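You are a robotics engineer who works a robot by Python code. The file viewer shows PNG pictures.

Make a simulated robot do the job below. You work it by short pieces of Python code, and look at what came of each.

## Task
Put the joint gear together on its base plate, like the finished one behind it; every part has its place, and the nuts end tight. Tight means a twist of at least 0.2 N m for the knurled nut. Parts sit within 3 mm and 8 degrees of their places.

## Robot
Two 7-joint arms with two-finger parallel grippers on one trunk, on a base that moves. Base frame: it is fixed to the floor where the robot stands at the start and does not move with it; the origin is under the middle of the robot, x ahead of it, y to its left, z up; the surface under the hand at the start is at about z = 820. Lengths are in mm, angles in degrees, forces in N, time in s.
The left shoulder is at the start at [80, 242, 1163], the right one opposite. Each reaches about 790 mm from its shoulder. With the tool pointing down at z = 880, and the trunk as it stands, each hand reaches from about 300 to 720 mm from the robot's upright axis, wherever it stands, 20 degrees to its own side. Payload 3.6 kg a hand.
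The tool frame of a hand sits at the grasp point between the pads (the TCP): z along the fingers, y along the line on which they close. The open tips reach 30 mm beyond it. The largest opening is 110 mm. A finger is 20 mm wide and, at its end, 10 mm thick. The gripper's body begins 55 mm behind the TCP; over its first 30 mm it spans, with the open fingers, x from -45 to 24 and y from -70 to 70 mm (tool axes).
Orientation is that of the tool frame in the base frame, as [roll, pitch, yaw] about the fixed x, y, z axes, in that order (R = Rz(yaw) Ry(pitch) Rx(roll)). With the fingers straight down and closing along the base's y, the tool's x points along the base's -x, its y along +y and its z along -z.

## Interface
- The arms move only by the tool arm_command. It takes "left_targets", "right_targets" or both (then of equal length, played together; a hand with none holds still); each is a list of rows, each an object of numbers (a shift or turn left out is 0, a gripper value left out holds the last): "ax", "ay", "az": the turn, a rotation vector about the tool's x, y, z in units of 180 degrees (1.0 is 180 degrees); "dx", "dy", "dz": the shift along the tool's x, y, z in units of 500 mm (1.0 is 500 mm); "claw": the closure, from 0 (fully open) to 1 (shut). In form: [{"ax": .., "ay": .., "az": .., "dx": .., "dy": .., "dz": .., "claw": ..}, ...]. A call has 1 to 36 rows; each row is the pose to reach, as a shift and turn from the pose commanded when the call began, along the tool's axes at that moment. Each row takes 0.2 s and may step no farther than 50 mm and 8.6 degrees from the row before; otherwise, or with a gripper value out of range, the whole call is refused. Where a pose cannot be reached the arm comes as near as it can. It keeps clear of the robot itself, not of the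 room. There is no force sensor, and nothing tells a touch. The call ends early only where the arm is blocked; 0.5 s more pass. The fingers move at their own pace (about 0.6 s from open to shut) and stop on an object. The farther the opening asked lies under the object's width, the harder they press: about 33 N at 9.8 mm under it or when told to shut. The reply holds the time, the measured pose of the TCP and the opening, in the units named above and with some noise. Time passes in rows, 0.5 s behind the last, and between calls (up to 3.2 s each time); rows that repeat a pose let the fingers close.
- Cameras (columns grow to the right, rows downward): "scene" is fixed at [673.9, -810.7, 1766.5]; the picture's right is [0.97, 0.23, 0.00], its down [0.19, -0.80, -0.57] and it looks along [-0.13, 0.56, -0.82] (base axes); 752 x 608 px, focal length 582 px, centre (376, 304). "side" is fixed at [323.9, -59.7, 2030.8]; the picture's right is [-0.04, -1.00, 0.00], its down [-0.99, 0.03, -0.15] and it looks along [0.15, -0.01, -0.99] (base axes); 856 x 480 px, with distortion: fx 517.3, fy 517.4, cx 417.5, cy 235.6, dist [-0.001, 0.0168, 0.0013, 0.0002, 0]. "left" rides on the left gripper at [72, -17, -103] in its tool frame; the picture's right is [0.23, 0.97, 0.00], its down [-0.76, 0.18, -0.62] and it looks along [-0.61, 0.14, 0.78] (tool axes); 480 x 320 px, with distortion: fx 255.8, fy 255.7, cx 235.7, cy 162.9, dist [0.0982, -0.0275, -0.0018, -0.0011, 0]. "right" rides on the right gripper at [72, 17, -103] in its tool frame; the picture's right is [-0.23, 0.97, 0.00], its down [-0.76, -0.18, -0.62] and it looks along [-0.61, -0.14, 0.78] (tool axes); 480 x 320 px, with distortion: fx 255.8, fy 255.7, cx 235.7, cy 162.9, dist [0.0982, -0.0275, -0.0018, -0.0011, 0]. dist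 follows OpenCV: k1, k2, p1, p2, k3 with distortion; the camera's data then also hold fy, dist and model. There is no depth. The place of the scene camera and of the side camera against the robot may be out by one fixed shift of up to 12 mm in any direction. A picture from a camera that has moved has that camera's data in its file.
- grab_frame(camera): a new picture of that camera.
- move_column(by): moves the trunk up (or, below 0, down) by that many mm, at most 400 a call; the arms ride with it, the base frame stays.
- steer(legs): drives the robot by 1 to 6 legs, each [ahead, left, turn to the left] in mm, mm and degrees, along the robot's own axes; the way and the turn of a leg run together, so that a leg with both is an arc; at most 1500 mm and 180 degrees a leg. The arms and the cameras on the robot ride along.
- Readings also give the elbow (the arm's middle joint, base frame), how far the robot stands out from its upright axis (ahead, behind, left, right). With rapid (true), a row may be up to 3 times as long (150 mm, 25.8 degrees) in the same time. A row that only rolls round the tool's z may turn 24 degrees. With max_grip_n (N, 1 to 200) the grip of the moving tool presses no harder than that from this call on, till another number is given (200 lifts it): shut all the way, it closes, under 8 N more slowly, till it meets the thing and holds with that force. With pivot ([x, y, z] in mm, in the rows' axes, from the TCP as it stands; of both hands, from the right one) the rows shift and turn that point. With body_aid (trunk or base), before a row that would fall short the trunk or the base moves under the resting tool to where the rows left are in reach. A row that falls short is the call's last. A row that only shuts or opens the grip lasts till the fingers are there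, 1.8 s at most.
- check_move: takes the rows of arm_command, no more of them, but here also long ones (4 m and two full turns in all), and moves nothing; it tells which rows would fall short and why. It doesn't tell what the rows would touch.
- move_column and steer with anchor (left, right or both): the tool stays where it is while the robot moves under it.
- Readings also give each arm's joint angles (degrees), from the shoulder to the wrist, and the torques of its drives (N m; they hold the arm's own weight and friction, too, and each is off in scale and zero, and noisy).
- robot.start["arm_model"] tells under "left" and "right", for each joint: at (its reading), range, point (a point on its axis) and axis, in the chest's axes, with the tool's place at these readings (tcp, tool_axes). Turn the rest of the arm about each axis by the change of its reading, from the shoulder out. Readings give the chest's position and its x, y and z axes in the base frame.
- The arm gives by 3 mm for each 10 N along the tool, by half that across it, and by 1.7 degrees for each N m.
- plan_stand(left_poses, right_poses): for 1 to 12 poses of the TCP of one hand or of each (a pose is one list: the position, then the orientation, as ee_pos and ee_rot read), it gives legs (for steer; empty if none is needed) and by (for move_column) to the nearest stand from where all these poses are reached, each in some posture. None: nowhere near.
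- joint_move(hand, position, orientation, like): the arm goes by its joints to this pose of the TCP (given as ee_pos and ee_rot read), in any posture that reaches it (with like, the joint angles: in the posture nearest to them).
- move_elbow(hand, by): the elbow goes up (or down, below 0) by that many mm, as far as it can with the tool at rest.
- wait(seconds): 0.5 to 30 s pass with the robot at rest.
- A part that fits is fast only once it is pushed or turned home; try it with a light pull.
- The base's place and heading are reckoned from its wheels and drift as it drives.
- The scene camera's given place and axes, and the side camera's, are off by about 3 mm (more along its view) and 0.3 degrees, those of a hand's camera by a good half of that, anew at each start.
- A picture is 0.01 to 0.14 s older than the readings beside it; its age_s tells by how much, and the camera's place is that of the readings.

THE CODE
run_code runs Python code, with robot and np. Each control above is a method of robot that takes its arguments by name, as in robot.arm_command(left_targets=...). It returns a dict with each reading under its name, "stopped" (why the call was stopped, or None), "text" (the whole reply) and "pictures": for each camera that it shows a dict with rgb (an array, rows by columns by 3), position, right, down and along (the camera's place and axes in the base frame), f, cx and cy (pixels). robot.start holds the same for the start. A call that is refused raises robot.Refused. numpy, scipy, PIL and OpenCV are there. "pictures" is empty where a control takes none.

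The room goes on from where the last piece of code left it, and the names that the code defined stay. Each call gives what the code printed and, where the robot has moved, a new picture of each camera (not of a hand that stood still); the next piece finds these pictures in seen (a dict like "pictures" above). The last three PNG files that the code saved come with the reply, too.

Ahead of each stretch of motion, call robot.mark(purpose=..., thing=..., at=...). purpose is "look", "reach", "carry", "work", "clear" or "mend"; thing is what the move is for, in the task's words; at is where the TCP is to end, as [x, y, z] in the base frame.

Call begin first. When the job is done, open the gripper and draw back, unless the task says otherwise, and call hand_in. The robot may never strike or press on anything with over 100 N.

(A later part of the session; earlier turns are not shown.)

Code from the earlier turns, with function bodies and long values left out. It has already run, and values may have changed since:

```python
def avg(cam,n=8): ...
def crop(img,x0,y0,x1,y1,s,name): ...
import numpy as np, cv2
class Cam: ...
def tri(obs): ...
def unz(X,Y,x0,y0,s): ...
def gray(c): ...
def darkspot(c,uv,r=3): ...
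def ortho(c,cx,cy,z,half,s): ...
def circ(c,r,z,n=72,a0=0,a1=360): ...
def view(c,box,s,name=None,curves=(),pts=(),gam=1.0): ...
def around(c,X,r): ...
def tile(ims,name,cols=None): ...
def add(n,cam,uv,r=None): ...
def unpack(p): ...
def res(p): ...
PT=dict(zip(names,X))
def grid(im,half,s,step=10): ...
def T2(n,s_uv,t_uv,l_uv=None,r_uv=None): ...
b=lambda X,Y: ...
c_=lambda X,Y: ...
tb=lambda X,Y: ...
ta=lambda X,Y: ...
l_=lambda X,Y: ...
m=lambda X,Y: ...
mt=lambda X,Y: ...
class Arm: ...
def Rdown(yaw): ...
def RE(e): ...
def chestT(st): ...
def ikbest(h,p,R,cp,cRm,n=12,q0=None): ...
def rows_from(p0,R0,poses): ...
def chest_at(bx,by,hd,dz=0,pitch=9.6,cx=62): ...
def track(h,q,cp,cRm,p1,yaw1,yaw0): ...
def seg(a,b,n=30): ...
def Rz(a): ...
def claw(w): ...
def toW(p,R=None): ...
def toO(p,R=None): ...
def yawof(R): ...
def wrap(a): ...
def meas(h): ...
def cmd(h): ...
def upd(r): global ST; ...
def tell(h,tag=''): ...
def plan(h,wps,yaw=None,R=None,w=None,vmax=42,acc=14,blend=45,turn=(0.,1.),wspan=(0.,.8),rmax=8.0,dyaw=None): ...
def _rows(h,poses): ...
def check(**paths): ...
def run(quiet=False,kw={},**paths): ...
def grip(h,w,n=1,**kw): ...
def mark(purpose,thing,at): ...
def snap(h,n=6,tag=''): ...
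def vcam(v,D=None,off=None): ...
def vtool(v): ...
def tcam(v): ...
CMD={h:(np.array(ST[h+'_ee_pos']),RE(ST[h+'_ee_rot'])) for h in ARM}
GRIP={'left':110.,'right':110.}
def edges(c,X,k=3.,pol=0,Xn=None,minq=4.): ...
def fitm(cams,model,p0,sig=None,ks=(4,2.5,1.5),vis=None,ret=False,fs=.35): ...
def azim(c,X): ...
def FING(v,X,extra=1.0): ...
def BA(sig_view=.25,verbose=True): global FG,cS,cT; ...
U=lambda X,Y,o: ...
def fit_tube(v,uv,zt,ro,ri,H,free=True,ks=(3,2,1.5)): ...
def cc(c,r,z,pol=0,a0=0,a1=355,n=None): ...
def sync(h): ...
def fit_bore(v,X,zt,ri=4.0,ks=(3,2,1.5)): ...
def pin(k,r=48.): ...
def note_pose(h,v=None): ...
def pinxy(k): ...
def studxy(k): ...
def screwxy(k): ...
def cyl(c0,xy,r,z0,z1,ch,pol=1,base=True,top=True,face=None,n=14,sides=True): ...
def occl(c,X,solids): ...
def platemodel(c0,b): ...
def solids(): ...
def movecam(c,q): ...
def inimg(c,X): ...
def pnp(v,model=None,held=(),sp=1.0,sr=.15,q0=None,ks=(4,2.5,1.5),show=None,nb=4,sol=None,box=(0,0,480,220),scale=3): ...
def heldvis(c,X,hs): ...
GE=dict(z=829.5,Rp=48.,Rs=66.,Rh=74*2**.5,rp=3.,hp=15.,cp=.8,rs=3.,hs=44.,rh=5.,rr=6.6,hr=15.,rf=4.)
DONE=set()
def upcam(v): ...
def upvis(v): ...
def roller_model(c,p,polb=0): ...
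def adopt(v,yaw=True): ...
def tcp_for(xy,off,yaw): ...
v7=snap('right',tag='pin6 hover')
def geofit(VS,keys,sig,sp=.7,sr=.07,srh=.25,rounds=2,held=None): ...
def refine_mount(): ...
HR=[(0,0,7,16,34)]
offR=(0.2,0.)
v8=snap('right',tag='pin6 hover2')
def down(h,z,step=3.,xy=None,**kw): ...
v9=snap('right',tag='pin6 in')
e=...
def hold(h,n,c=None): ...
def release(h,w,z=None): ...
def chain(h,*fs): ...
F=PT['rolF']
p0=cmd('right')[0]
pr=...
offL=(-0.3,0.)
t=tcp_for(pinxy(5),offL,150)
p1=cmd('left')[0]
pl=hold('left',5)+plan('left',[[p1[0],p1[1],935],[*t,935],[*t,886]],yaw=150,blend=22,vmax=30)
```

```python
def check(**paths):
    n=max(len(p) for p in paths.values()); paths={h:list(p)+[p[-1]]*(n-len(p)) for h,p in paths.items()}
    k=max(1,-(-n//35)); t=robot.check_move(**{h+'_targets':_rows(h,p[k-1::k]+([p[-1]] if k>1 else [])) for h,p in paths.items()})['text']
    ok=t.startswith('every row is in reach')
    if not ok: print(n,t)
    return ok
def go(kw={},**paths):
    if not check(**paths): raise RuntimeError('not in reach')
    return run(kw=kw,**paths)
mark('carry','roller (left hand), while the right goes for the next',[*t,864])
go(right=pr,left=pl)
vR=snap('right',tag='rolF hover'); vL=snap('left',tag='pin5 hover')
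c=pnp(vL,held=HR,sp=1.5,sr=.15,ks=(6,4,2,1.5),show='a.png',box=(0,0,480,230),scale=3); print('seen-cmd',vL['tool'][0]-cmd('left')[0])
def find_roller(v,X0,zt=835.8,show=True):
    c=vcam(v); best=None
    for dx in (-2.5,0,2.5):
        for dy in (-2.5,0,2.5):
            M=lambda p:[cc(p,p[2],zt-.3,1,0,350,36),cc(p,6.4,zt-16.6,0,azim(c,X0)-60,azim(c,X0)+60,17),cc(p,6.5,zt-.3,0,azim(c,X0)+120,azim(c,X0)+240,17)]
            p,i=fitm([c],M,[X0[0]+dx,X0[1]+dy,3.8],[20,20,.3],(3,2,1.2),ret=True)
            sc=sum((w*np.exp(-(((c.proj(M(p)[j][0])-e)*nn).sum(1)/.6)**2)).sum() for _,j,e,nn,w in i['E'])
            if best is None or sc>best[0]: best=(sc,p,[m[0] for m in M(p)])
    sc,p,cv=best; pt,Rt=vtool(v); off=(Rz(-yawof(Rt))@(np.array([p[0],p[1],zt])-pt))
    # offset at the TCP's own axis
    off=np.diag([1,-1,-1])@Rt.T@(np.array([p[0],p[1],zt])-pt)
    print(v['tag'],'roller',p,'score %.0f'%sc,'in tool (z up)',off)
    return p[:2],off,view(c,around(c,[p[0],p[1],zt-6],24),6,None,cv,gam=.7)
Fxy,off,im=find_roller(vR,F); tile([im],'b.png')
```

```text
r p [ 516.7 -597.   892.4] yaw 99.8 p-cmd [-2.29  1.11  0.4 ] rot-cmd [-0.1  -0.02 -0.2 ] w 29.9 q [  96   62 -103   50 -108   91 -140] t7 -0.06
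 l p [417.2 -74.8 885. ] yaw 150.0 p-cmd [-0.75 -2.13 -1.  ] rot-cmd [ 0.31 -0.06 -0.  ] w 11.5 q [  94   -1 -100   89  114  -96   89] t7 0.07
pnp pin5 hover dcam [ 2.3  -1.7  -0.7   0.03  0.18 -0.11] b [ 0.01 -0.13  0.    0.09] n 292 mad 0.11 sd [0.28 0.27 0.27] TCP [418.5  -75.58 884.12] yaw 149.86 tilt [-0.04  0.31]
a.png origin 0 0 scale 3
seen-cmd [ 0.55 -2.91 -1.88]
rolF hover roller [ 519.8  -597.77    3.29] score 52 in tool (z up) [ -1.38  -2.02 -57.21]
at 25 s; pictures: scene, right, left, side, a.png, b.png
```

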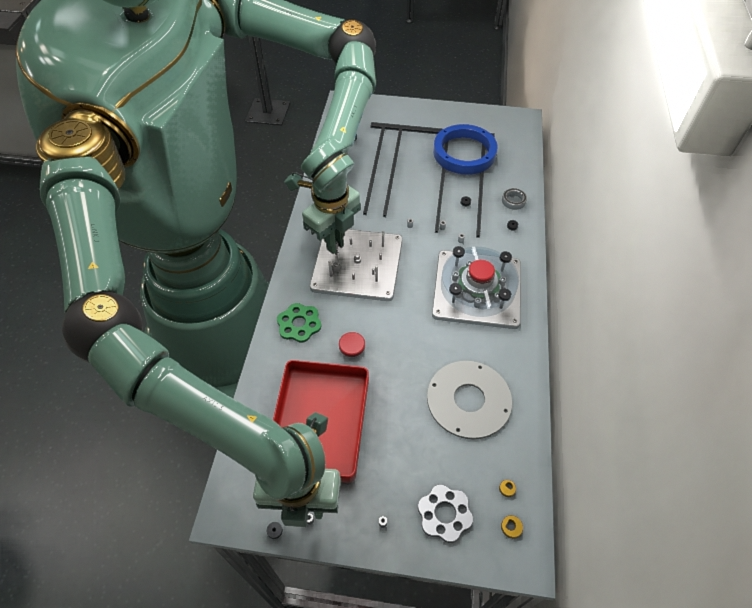

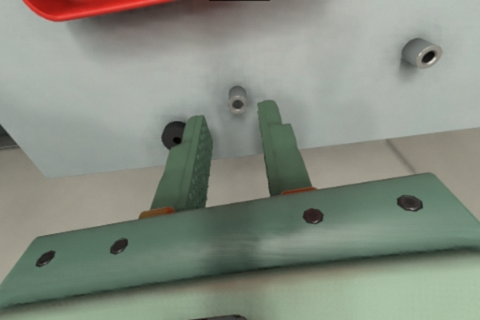

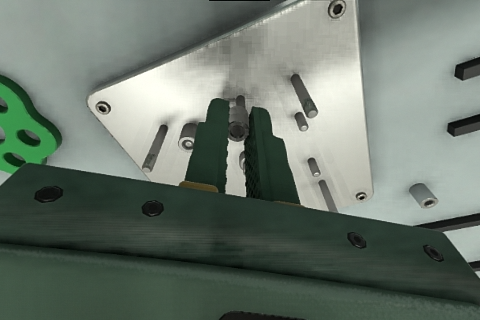

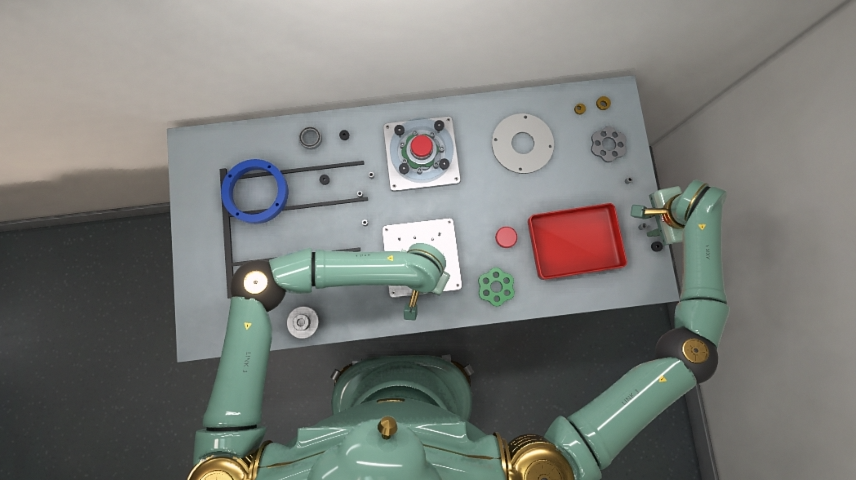

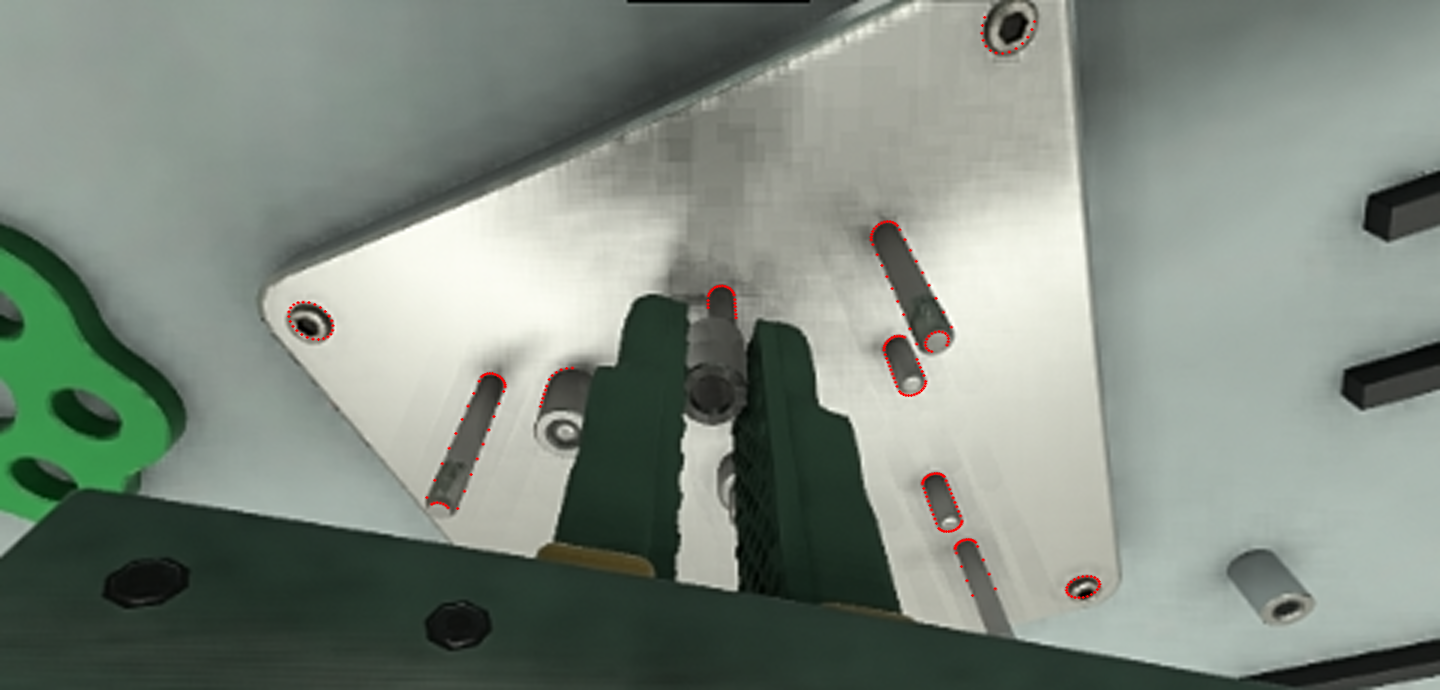

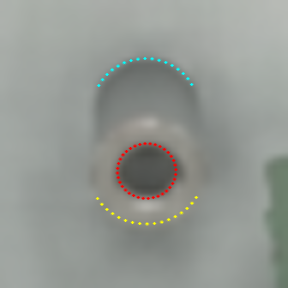

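```python
def adopt_read(v):
    h=v['h']; p,R=vtool(v); pc,Rc=cmd(h); pe=toW(v['ee'][0]); z=(p[2]+pe[2]-2*ZB+pc[2])/3
    CMD[h]=toO(np.array([p[0],p[1],z]),Rz(wrap(yawof(R)-yawof(Rc))*.5)@Rc)
ZB=0.5
adopt(vL); adopt_read(vR)
t=tcp_for(pinxy(5),offL,150)
mark('carry','roller (left hand), while the right reaches for the next',[*t,864])
run(left=plan('left',[[*t,881.8]],yaw=150,vmax=2,acc=2),right=plan('right',[[*Fxy,872],[*Fxy,853]],yaw=100,vmax=16,acc=8))
vR=snap('right',tag='rolF low'); vL=snap('left',tag='pin5 hover2')
c=pnp(vL,held=HR,sp=1.5,sr=.15); e=vL['tool'][0]-cmd('left')[0]; print('seen-cmd',e)
Fxy2,offR,im=find_roller(vR,Fxy)
tile([im,view(c,around(c,[*pinxy(5),845],30),8,None,[circ(pinxy(5),2.9,830,16),circ(pinxy(5),6.5,vL['tool'][0][2]-33.2,30),circ(pinxy(5),6.5,vL['tool'][0][2]-16.4,30)],gam=.6)],'b.png')
```

```text
adopt: seen-cmd [ 0.55 -2.91 -1.88] dyaw -0.14
 l p [418.2 -70.  882.6] yaw 150.0 p-cmd [0.25 2.67 0.8 ] rot-cmd [ 0.31 -0.06 -0.  ] w 11.5 q [  94    0 -100   89  113  -96   90] t7 0.11
 r p [ 519.6 -597.8  852.9] yaw 99.8 p-cmd [-0.2  -0.03 -0.1 ] rot-cmd [-0.1  -0.02 -0.2 ] w 29.9 q [  90   59 -102   44 -104   86 -141] t7 -0.05
pnp pin5 hover2 dcam [ 0.25 -1.71 -0.41 -0.    0.19 -0.02] b [ 0.01 -0.08  0.    0.07] n 258 mad 0.14 sd [0.3  0.27 0.29] TCP [417.65 -72.71 881.89] yaw 149.90 tilt [-0.05  0.32]
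seen-cmd [-0.3  -0.04  0.09]
rolF low roller [ 520.53 -596.34    3.26] score 50 in tool (z up) [  0.07   0.01 -16.51]
at 26 s; pictures: scene, right, side, b.png
```

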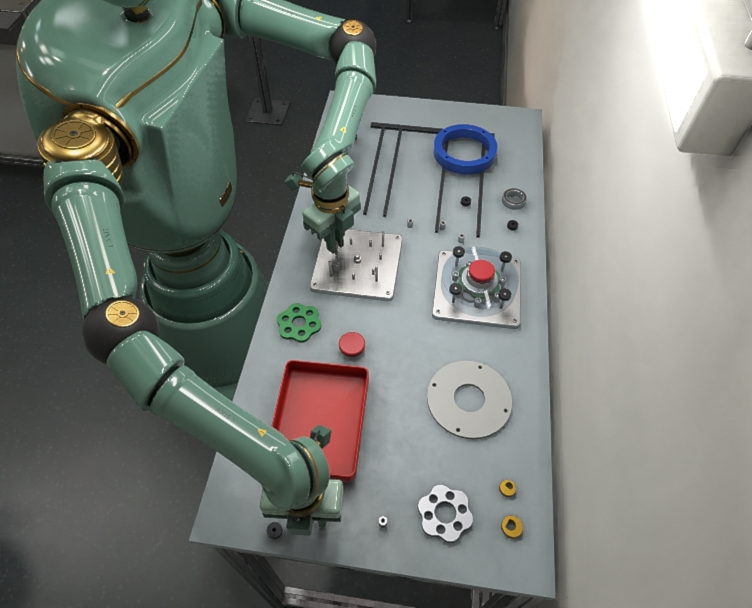

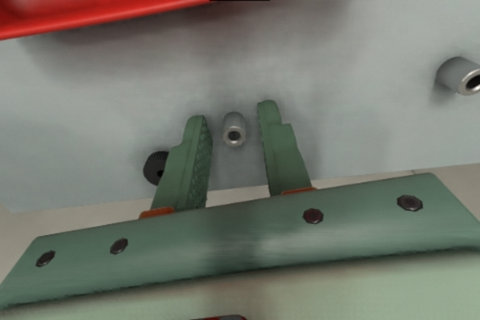

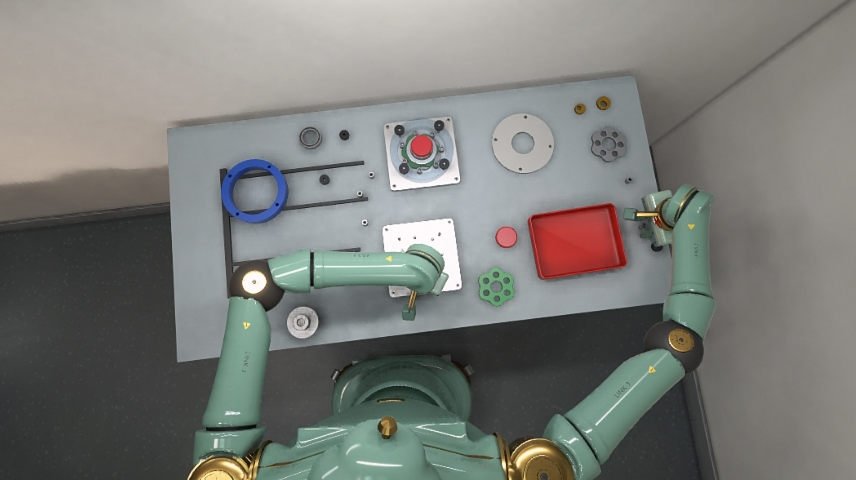

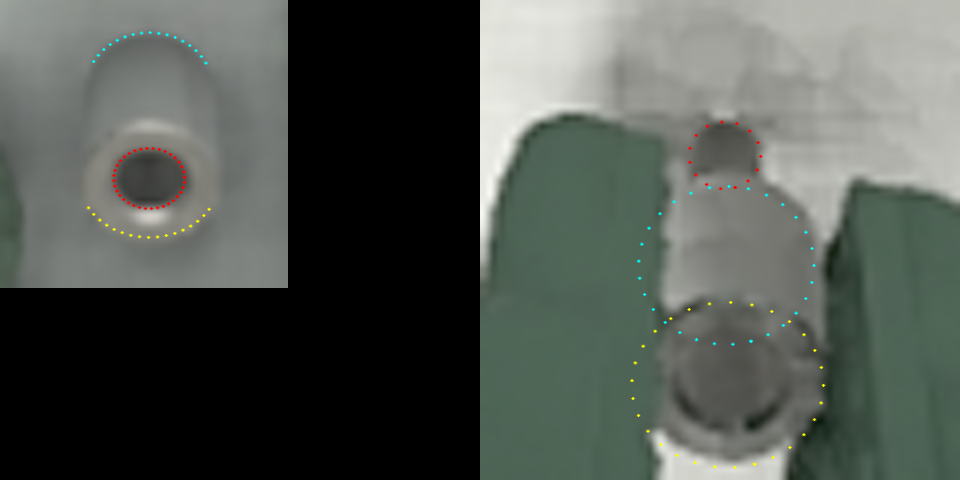

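```python
def slide(h,z,xy=None,step=3.):
    p,R=cmd(h); q=np.array([*(p[:2] if xy is None else xy),z]); n=max(1,int(np.ceil((p[2]-z)/step))); out=[]
    for i in range(n): out.append((np.array([q[0],q[1],p[2]+(z-p[2])*(i+1)/n]),R,None))
    return out
adopt(vL); t=tcp_for(pinxy(5),(0.0,0),150)
pl=chain('left',lambda:slide('left',877,t,1.7),lambda:slide('left',861.5,t,4))
run(left=pl,right=hold('right',2,1.0))
vL=snap('left',tag='pin5 seated'); c=pnp(vL,held=HR,sp=1.5,sr=.15); print('seen-cmd',vL['tool'][0]-cmd('left')[0])
view(c,around(c,[*pinxy(5),840],30),8,'b.png',[circ(pinxy(5),6.5,830,30),circ(pinxy(5),6.5,846.8,30)],gam=.6)
```

```text
adopt: seen-cmd [-0.3  -0.04  0.09] dyaw -0.10
 l p [417.9 -71.9 862.1] yaw 149.9 p-cmd [-0.31  0.92  0.6 ] rot-cmd [ 0.17 -0.1   0.  ] w 11.5 q [  92    0 -101   88  110  -94   88] t7 0.0
 r p [ 520.  -598.2  853.3] yaw 99.8 p-cmd [ 0.2  -0.43  0.3 ] rot-cmd [-0.1  -0.02 -0.2 ] w 11.5 q [  90   59 -102   44 -104   86 -141] t7 -0.07
pnp pin5 seated dcam [ 0.12 -1.89 -0.49  0.05 -0.09 -0.01] b [ 0.01 -0.04  0.    0.16] n 185 mad 0.14 sd [0.38 0.3  0.29] TCP [418.63 -73.2  862.47] yaw 149.89 tilt [0.13 0.21]
seen-cmd [ 0.42 -0.38  0.97]
b.png origin 207 94 scale 8
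at 28 s; pictures: scene, right, left, side, b.png
```

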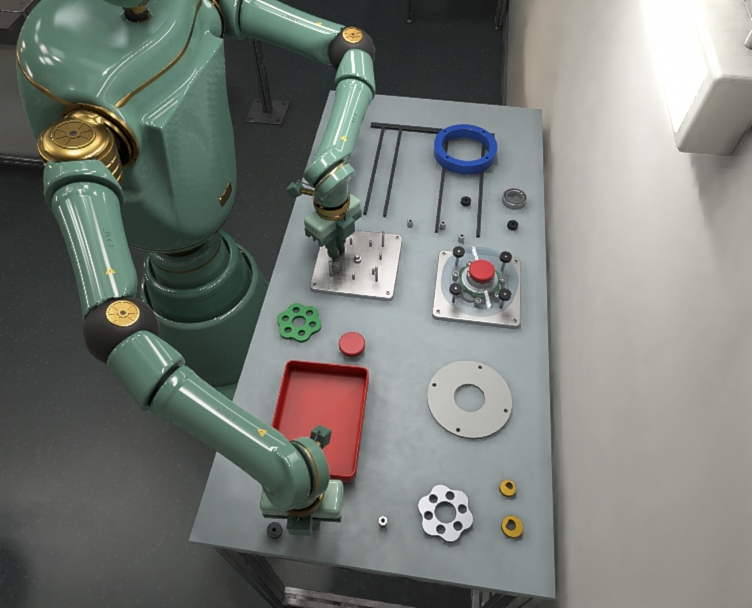

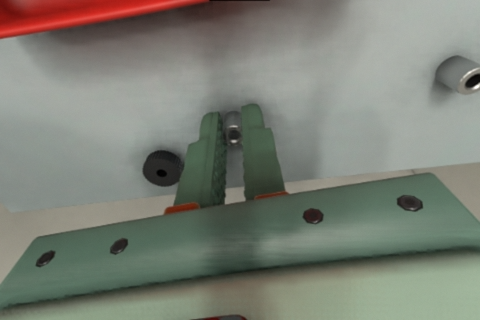

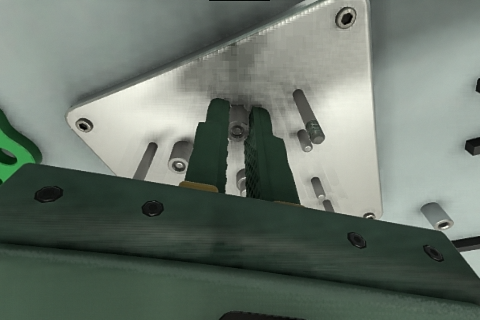

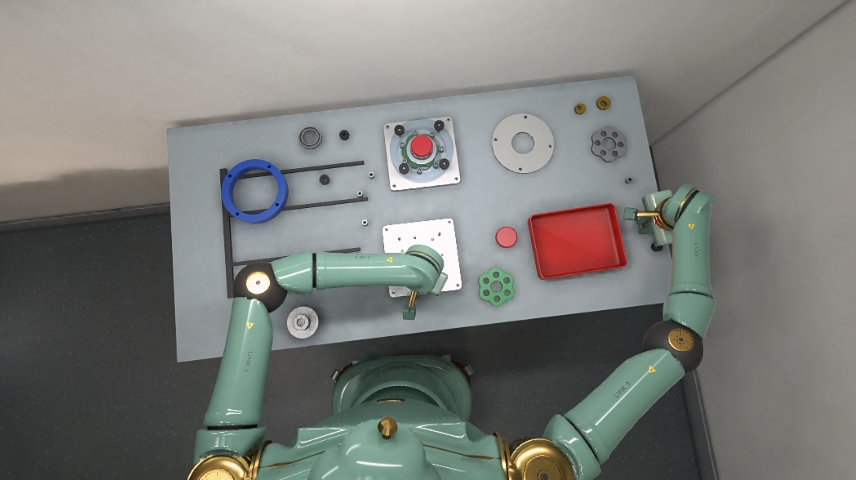

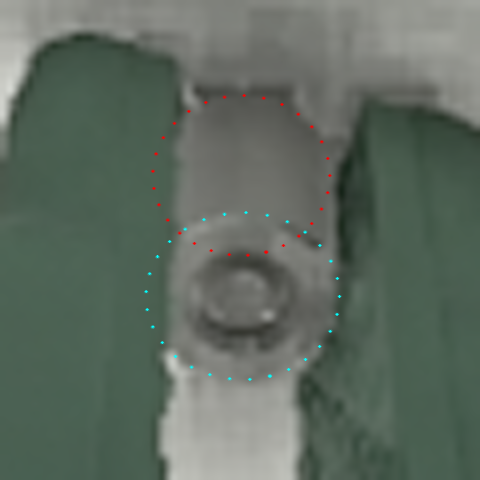

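```python
DONE.add(5)
B=PT['rolB']; p0=cmd('left')[0]; p1=cmd('right')[0]
t=tcp_for(pinxy(0),(0.1,0),95)
pl=chain('left',lambda:release('left',22,862.5),lambda:plan('left',[[p0[0],p0[1],935],[B[0],B[1],935],[B[0],B[1],892]],yaw=177,w=30,wspan=(.25,.7),blend=22,vmax=32,turn=(.2,.9)))
pr=plan('right',[[p1[0],p1[1],940],[*t,940],[*t,887]],yaw=95,blend=30)
mark('carry','roller (right hand), while the left goes for the next',[*t,864])
go(right=pr,left=pl)
vL=snap('left',tag='rolB hover'); vR=snap('right',tag='pin0 hover')
c=pnp(vR,held=HR,sp=1.5,sr=.15,ks=(6,4,2,1.5),show='a.png',box=(0,0,480,200),scale=3); adopt(vR)
Bxy,off,im=find_roller(vL,B); tile([im],'b.png'); adopt_read(vL)
```

```text
r p [ 469.6 -126.3  886.5] yaw 95.2 p-cmd [-0.21  1.13 -0.5 ] rot-cmd [-0.07 -0.31  0.2 ] w 11.5 q [  94   33  -99  104 -126   95  -51] t7 -0.15
 l p [551.1  53.8 893.4] yaw 176.7 p-cmd [0.47 2.04 1.4 ] rot-cmd [ 0.19 -0.11 -0.3 ] w 29.6 q [ 95  14 -98  75 117 -96  87] t7 0.04
pnp pin0 hover dcam [-0.32 -2.39 -0.98  0.   -0.07 -0.22] b [-0.01 -4.68 -0.04 -0.03] n 303 mad 0.25 sd [0.47 0.34 0.2 ] TCP [ 470.19 -128.99  885.43] yaw 95.01 tilt [ 0.26 -0.1 ]
a.png origin 0 0 scale 3
adopt: seen-cmd [ 0.38 -1.55 -1.57] dyaw 0.01
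rolB hover roller [549.21  52.59   3.97] score 45 in tool (z up) [ -1.46   2.72 -57.06]
at 32 s; pictures: scene, right, left, side, a.png, b.png
```

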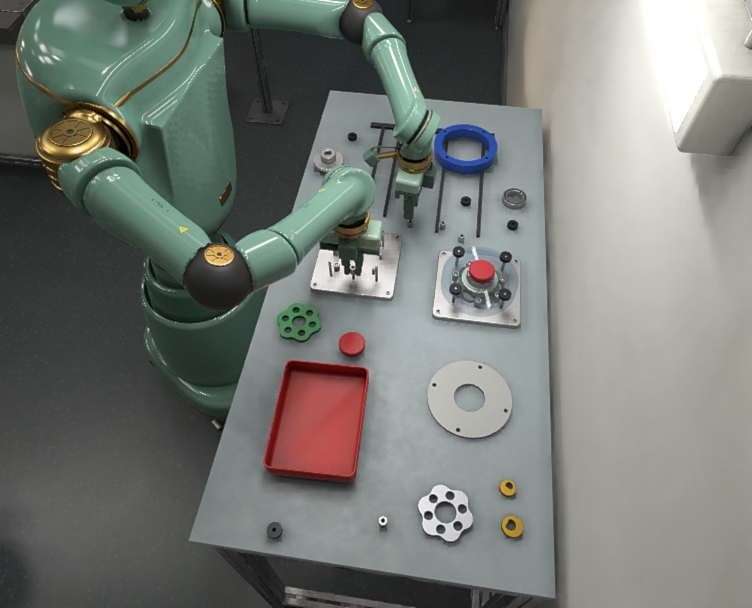

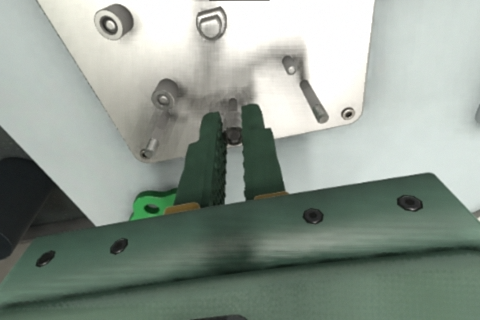

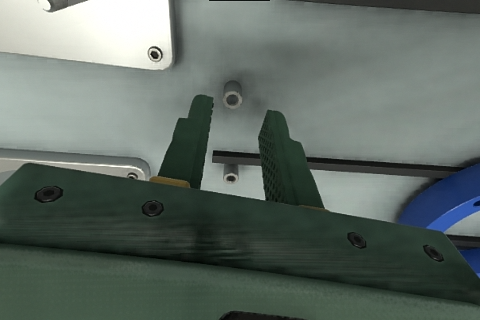

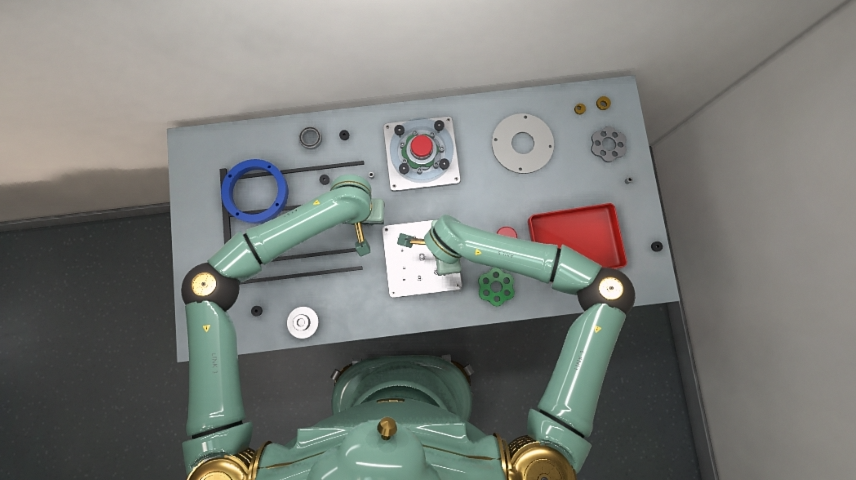

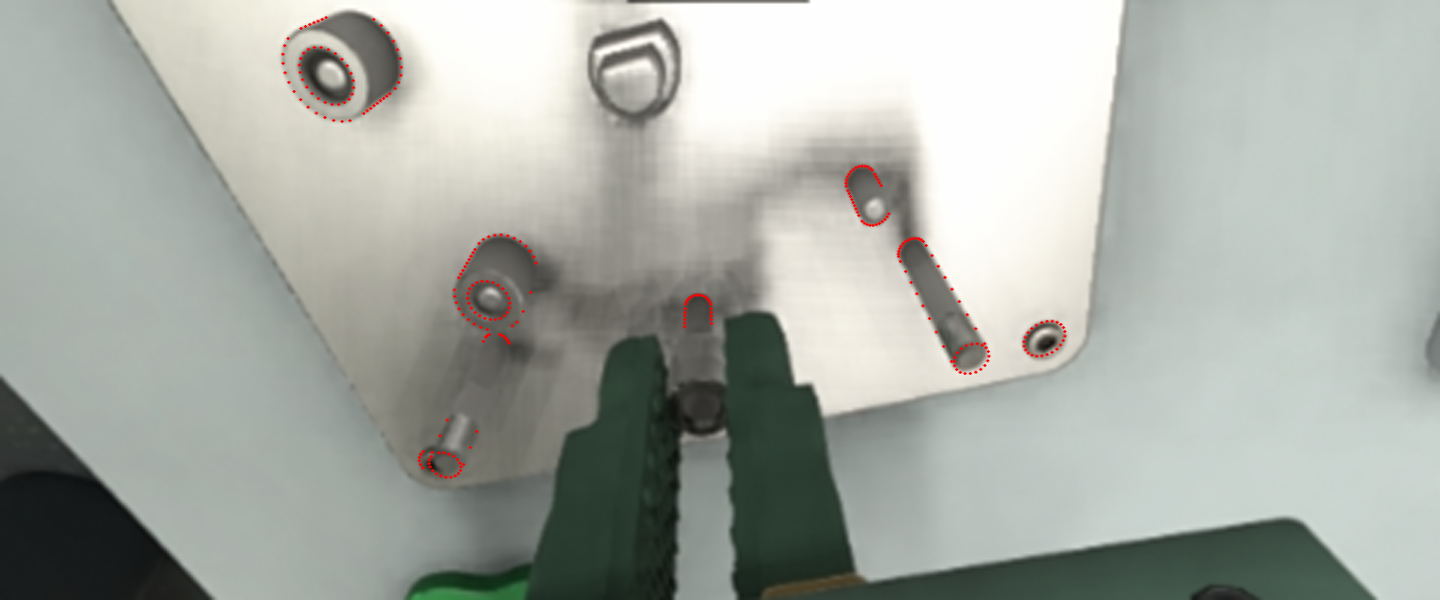

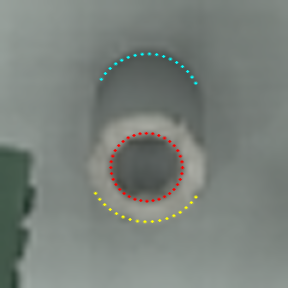

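```python
src=open('lib5.py').read()
src=src.replace("return np.concatenate([((c.proj(M[j][0])-e)*nn).sum(1)*w for j,e,nn,w in E]+[y/sg*.6])","return np.r_[rob(np.concatenate([((c.proj(M[j][0])-e)*nn).sum(1)*w for j,e,nn,w in E]),max(.35,k/5)),y/sg*.6]").replace("s=least_squares(res,x,loss='cauchy',f_scale=max(.35,k/5)); x=s.x","s=least_squares(res,x); x=s.x").replace("[.3]*nb","[.1]*nb")
src+="\ndef rob(r,f): return np.sign(r)*f*np.sqrt(np.log1p((r/f)**2))\n"
open('lib5.py','w').write(src); exec(src)
src=open('lib4.py').read().replace("return np.concatenate([((cams[ci].proj(M[j][0])-e)*nn).sum(1)*w for ci,j,e,nn,w in E]+[(q-p0)/sig*.5])","return np.r_[rob(np.concatenate([((cams[ci].proj(M[j][0])-e)*nn).sum(1)*w for ci,j,e,nn,w in E]),max(fs,k/5)),(q-p0)/sig*.5]").replace("s=least_squares(res,p,loss='cauchy',f_scale=max(fs,k/5)); p=s.x","s=least_squares(res,p); p=s.x").replace("FIX={}\n","")
src+="\ndef cc(c,r,z,pol=0,a0=0,a1=355,n=None):\n    n=n or max(12,int(round(abs(a1-a0)/7.5))); return (circ(c,r,z,n,a0,a1),circ(c,r+.1,z,n,a0,a1),pol)\n"
open('lib4.py','w').write(src); exec(src)
GE['rf']=3.8
c=pnp(vR,held=HR,sp=1.5,sr=.12,ks=(5,3,2,1.5)); adopt(vR)
run(right=plan('right',[[*t,882.2]],yaw=95,vmax=2,acc=2),left=plan('left',[[*Bxy,872],[*Bxy,853]],yaw=177,vmax=16,acc=8))
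vL=snap('left',tag='rolB low'); vR=snap('right',tag='pin0 hover2')
c=pnp(vR,held=HR,sp=1.5,sr=.12); adopt(vR)
Bxy2,offL,im=find_roller(vL,Bxy)
def showpin(v,k,zb):
    c=v['cam']; z=v['tool'][0][2]; return view(c,around(c,[*pinxy(k),845],28),7,None,[circ(pinxy(k),2.9,830,16),circ(pinxy(k),6.5,z-zb,30),circ(pinxy(k),6.5,z-zb+16.8,30)],gam=.6)
tile([im,showpin(vR,0,33.5)],'b.png')
```

```text
pnp pin0 hover dcam [-0.51 -2.03 -1.16 -0.12 -0.1  -0.15] b [ 0.   -0.03  0.11 -0.03] n 282 mad 0.18 sd [0.27 0.26 0.15] TCP [ 470.14 -128.86  885.41] yaw 95.08 tilt [ 0.29 -0.23]
adopt: seen-cmd [-0.05  0.13 -0.02] dyaw 0.07
 r p [ 468.9 -126.6  884.9] yaw 95.2 p-cmd [-0.91  0.83  2.7 ] rot-cmd [-0.18 -0.22  0.2 ] w 11.5 q [  94   33  -99  104 -127   95  -51] t7 -0.09
 l p [552.1  51.3 854. ] yaw 176.7 p-cmd [ 2.89 -1.29  1.  ] rot-cmd [ 0.19 -0.11 -0.3 ] w 29.6 q [ 90  12 -98  71 112 -93  85] t7 0.1
pnp pin0 hover2 dcam [ 0.42 -2.78 -1.3  -0.11 -0.08 -0.07] b [ 0.01 -0.02  0.06 -0.04] n 271 mad 0.15 sd [0.26 0.26 0.15] TCP [ 469.49 -127.96  883.17] yaw 95.09 tilt [ 0.3 -0.3]
adopt: seen-cmd [-0.32 -0.52  0.97] dyaw 0.09
rolB low roller [550.04  52.59   3.99] score 46 in tool (z up) [  0.49  -0.45 -18.9 ]
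at 34 s; pictures: scene, left, side, b.png
```

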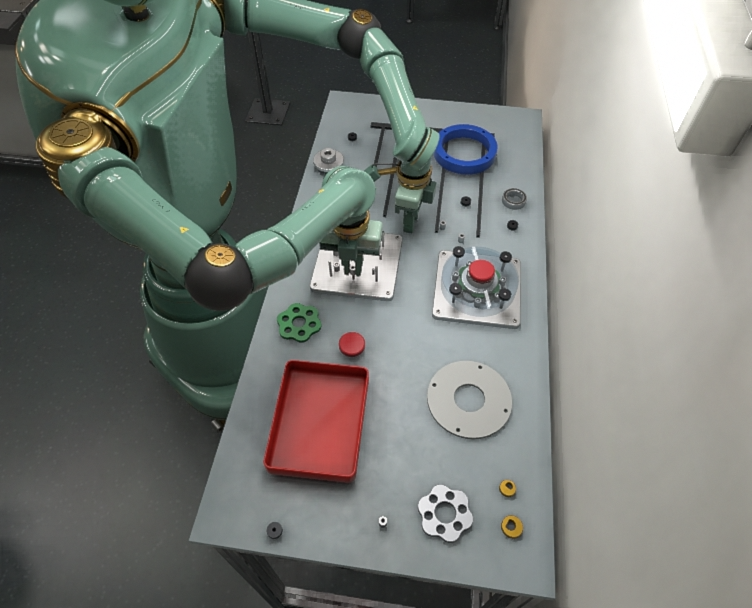

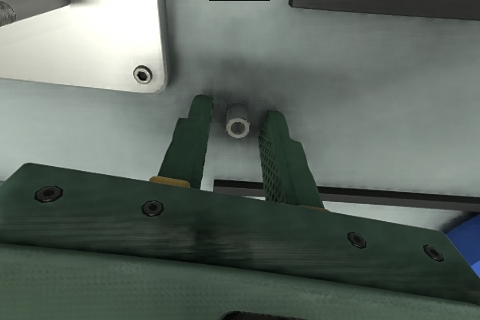

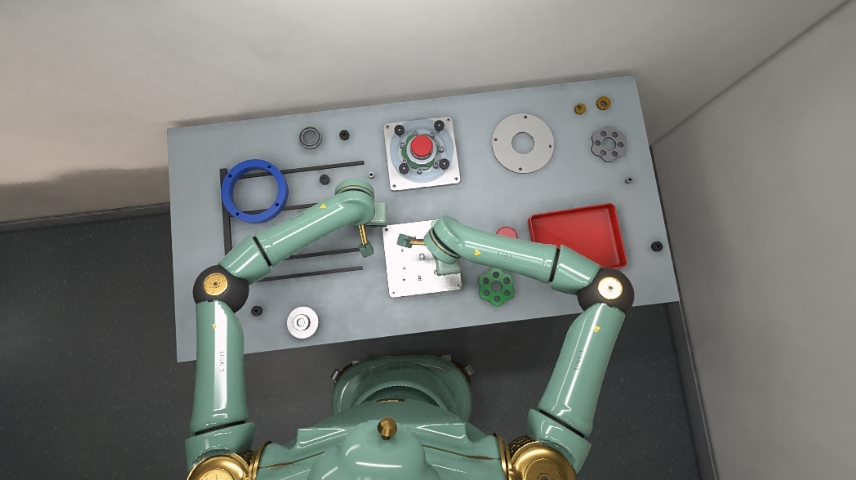

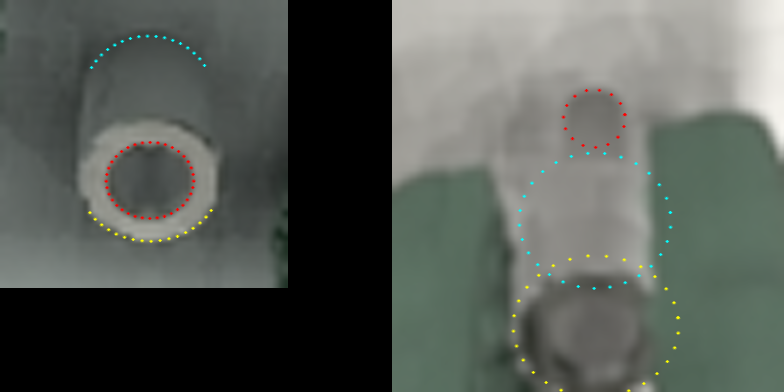

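```python
pr=chain('right',lambda:slide('right',878,t,1.8),lambda:slide('right',861.5,t,4))
run(right=pr,left=hold('left',2,1.0))
vR=snap('right',tag='pin0 seated'); c=pnp(vR,held=HR,sp=1.5,sr=.12); print('seen-cmd',vR['tool'][0]-cmd('right')[0])
tile([showpin(vR,0,vR['tool'][0][2]-830)],'b.png')
```

```text
r p [ 469.8 -125.4  865.8] yaw 95.2 p-cmd [-0.01  2.03  4.3 ] rot-cmd [-0.18 -0.22  0.11] w 11.5 q [  92   32 -100  103 -128   93  -51] t7 -0.15
 l p [551.5  50.5 856. ] yaw 177.4 p-cmd [ 2.29 -2.09  3.  ] rot-cmd [ 0.29 -0.21  0.4 ] w 11.8 q [ 90  12 -98  71 112 -93  85] t7 0.0
pnp pin0 seated dcam [ 0.53 -2.21  0.18 -0.1  -0.1  -0.09] b [-0.02  0.01  0.14 -0.03] n 228 mad 0.18 sd [0.24 0.22 0.14] TCP [ 470.22 -127.12  863.71] yaw 95.06 tilt [ 0.27 -0.27]
seen-cmd [0.41 0.31 2.21]
at 36 s; pictures: scene, right, left, side, b.png
```

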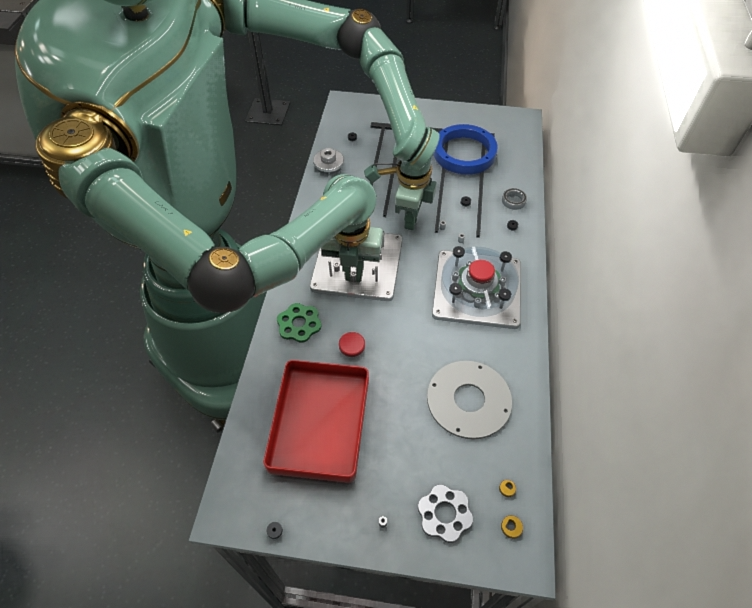

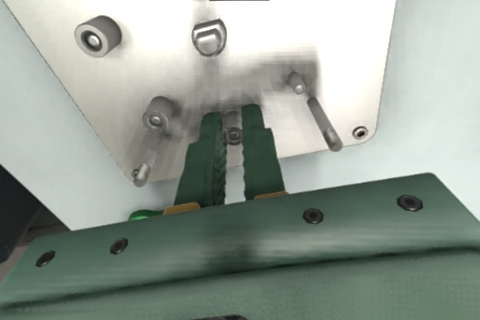

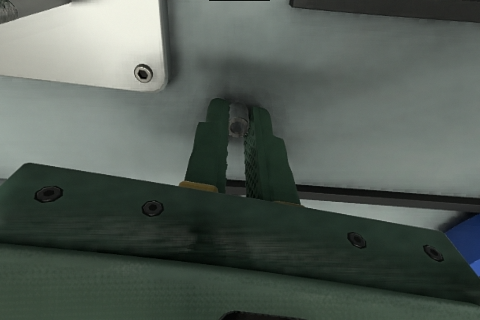

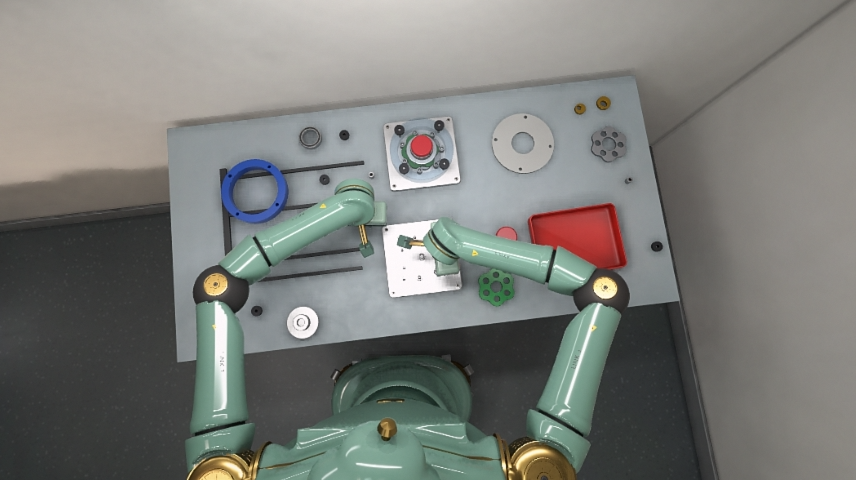

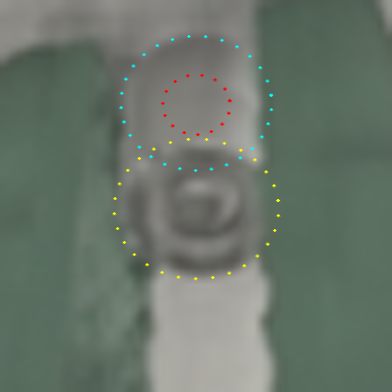

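```python
DONE.add(0)
p0=cmd('right')[0]; p1=cmd('left')[0]
t=tcp_for(pinxy(4),(0.8,0),177)
pr=chain('right',lambda:release('right',22,863.7),lambda:plan('right',[[p0[0],p0[1],955],[385,-438,955]],yaw=105,w=30,wspan=(.25,.7),blend=40,turn=(.2,.9)))
pl=hold('left',4)+plan('left',[[p1[0],p1[1],932],[*t,932],[*t,888]],yaw=177,blend=20,vmax=30)
mark('carry','roller (left hand), while the right draws back',[*t,864])
go(right=pr,left=pl)
vL=snap('left',tag='pin4 hover')
c=pnp(vL,held=HR,sp=1.5,sr=.12,ks=(6,4,2,1.5),show='a.png',box=(0,0,480,220),scale=3); adopt(vL)
def held_roller(v,x0,zt,H=16.8):
    c=upcam(v); az=azim(c,[0,0])
    M=lambda p:[cc((p[0],0),6.25,zt+p[1]-H+.1,0,az-30,az+45,12) if v['h']=='left' else cc((p[0],0),6.25,zt+p[1]-H+.1,0,az-45,az+30,12),cc((p[0],0),6.4,zt+p[1]-.3,0,az+145,az+215,12)]
    p,i=fitm([c],M,[x0,0],[2,.01],(2.5,1.5),vis=upvis(v),ret=True); print('held',p,i['n'],round(i['mad'],2))
    return p[0],view(c,around(c,[0,0,zt-6],22),8,None,[circ((p[0],0),6.4,zt-.3,30),circ((p[0],0),6.25,zt-H+.1,30)],gam=.6)
x,im=held_roller(vL,.8,-18.3); tile([im],'b.png')
```

```text
r p [ 383.8 -435.5  956.2] yaw 104.8 p-cmd [-1.2  2.5  1.2] rot-cmd [ 0.06 -0.61 -0.2 ] w 29.5 q [ 109   88 -103  118 -124  104 -108] t7 -0.06
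 l p [444.7 -40.2 889.5] yaw 177.4 p-cmd [ 2.56 -1.99  1.5 ] rot-cmd [ 0.29 -0.21  0.4 ] w 11.8 q [  97    4 -102   90  115  -93  111] t7 -0.05
pnp pin4 hover dcam [ 1.21 -1.24 -0.85  0.01 -0.07 -0.07] b [ 0.06 -0.01  0.12  0.04] n 444 mad 0.21 sd [0.19 0.21 0.17] TCP [443.58 -41.27 888.33] yaw 177.37 tilt [0.02 0.32]
a.png origin 0 0 scale 3
adopt: seen-cmd [ 1.44 -3.05  0.33] dyaw 0.37
held [1.4 0. ] 21 0.22
at 39 s; pictures: scene, right, left, side, a.png, b.png
```

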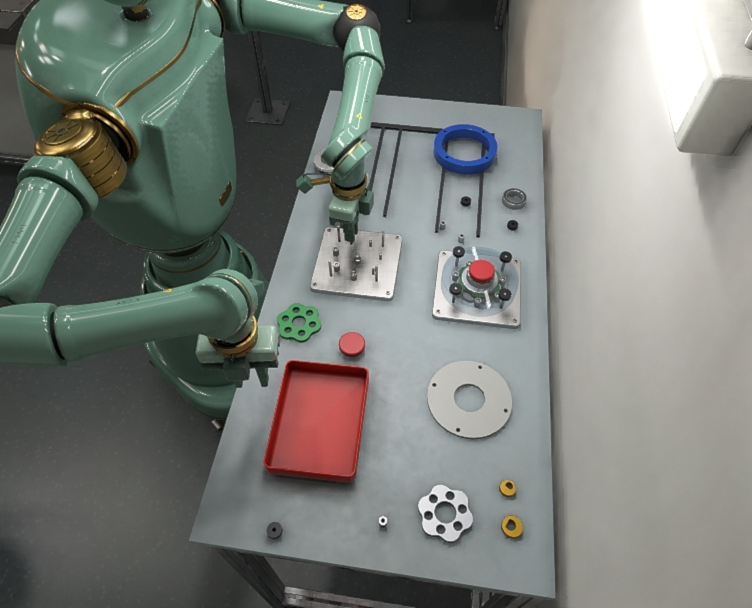

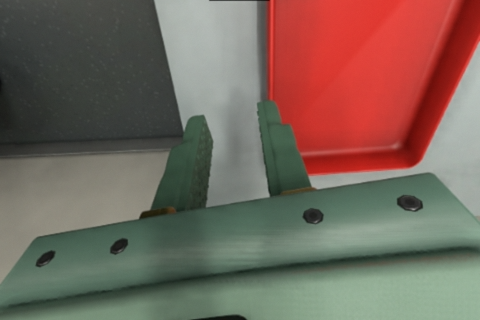

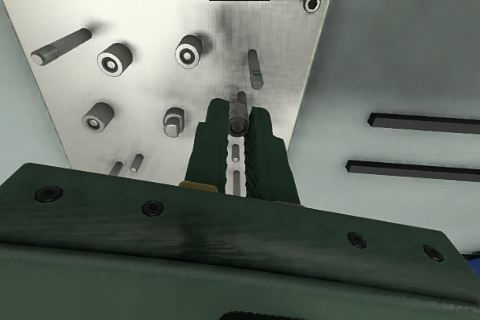

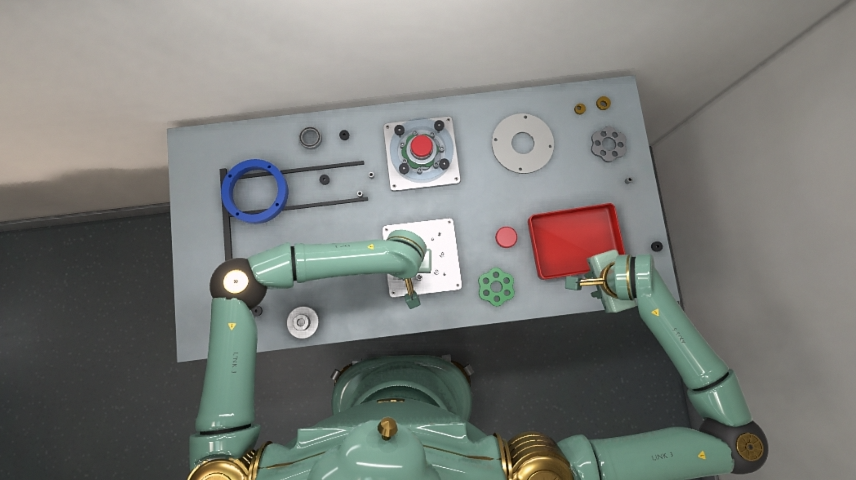

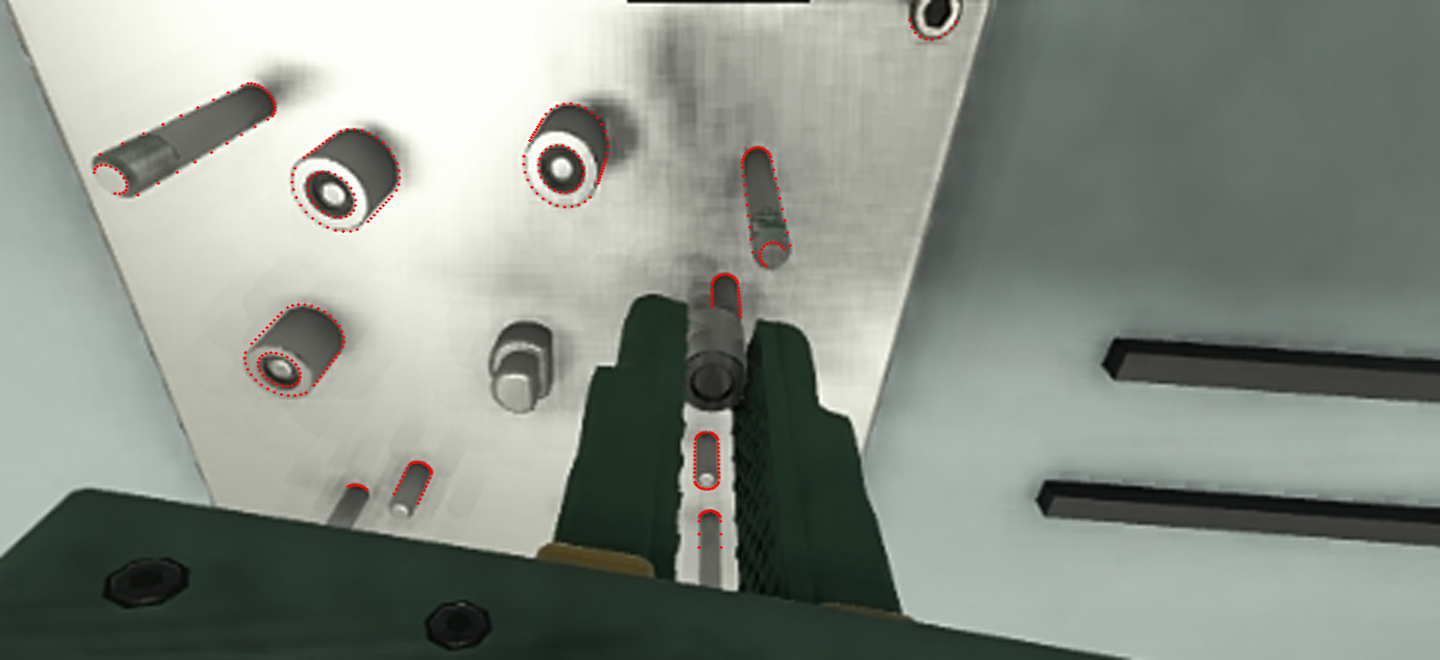

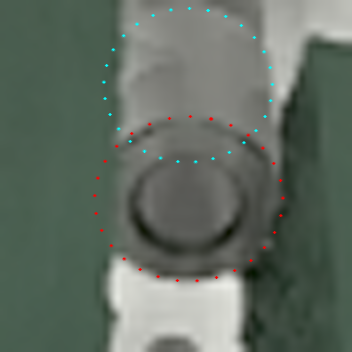

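```python
def insert_roller(h,k,x,zb,yaw,other={}):
    t=tcp_for(pinxy(k),(x,0),yaw)
    run(**{h:plan(h,[[*t,846.8+zb+1.8]],yaw=yaw,vmax=2.5,acc=2.5)},quiet=True)
    v=snap(h,tag='pin%d hover2'%k); pnp(v,held=HR,sp=1.5,sr=.12); e=v['tool'][0]-cmd(h)[0]; adopt(v); im=showpin(v,k,zb)
    if np.hypot(*e[:2])>1.2: tile([im],'b.png'); raise RuntimeError('off by %s'%e)
    run(**{h:chain(h,lambda:slide(h,846.8+zb-3,t,1.7),lambda:slide(h,830+zb-2,t,4))},**other)
    v=snap(h,tag='pin%d seated'%k); pnp(v,held=HR,sp=1.5,sr=.12); print('seen-cmd',v['tool'][0]-cmd(h)[0],'expected z',830+zb)
    tile([im,showpin(v,k,v['tool'][0][2]-830)],'b.png'); return v
vL=insert_roller('left',4,1.3,35.2,177)
```

```text
pnp pin4 hover2 dcam [ 0.66 -1.8  -0.87  0.07  0.01 -0.07] b [0.05 0.04 0.14 0.06] n 398 mad 0.22 sd [0.19 0.22 0.16] TCP [443.3  -38.38 883.64] yaw 176.87 tilt [0.05 0.25]
adopt: seen-cmd [ 0.67 -0.14 -0.16] dyaw -0.13
 l p [442.  -36.5 867.3] yaw 176.9 p-cmd [-0.64  1.74  4.1 ] rot-cmd [ 0.19 -0.11  0.03] w 11.8 q [  94    5 -103   89  112  -91  109] t7 0.0
pnp pin4 seated dcam [ 0.6  -1.08 -0.93 -0.02 -0.04 -0.05] b [0.04 0.05 0.15 0.08] n 313 mad 0.26 sd [0.21 0.22 0.17] TCP [442.5  -38.12 865.96] yaw 176.81 tilt [-0.04  0.26]
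seen-cmd [-0.14  0.12  2.76] expected z 865.2
at 42 s; pictures: scene, left, side, b.png
```

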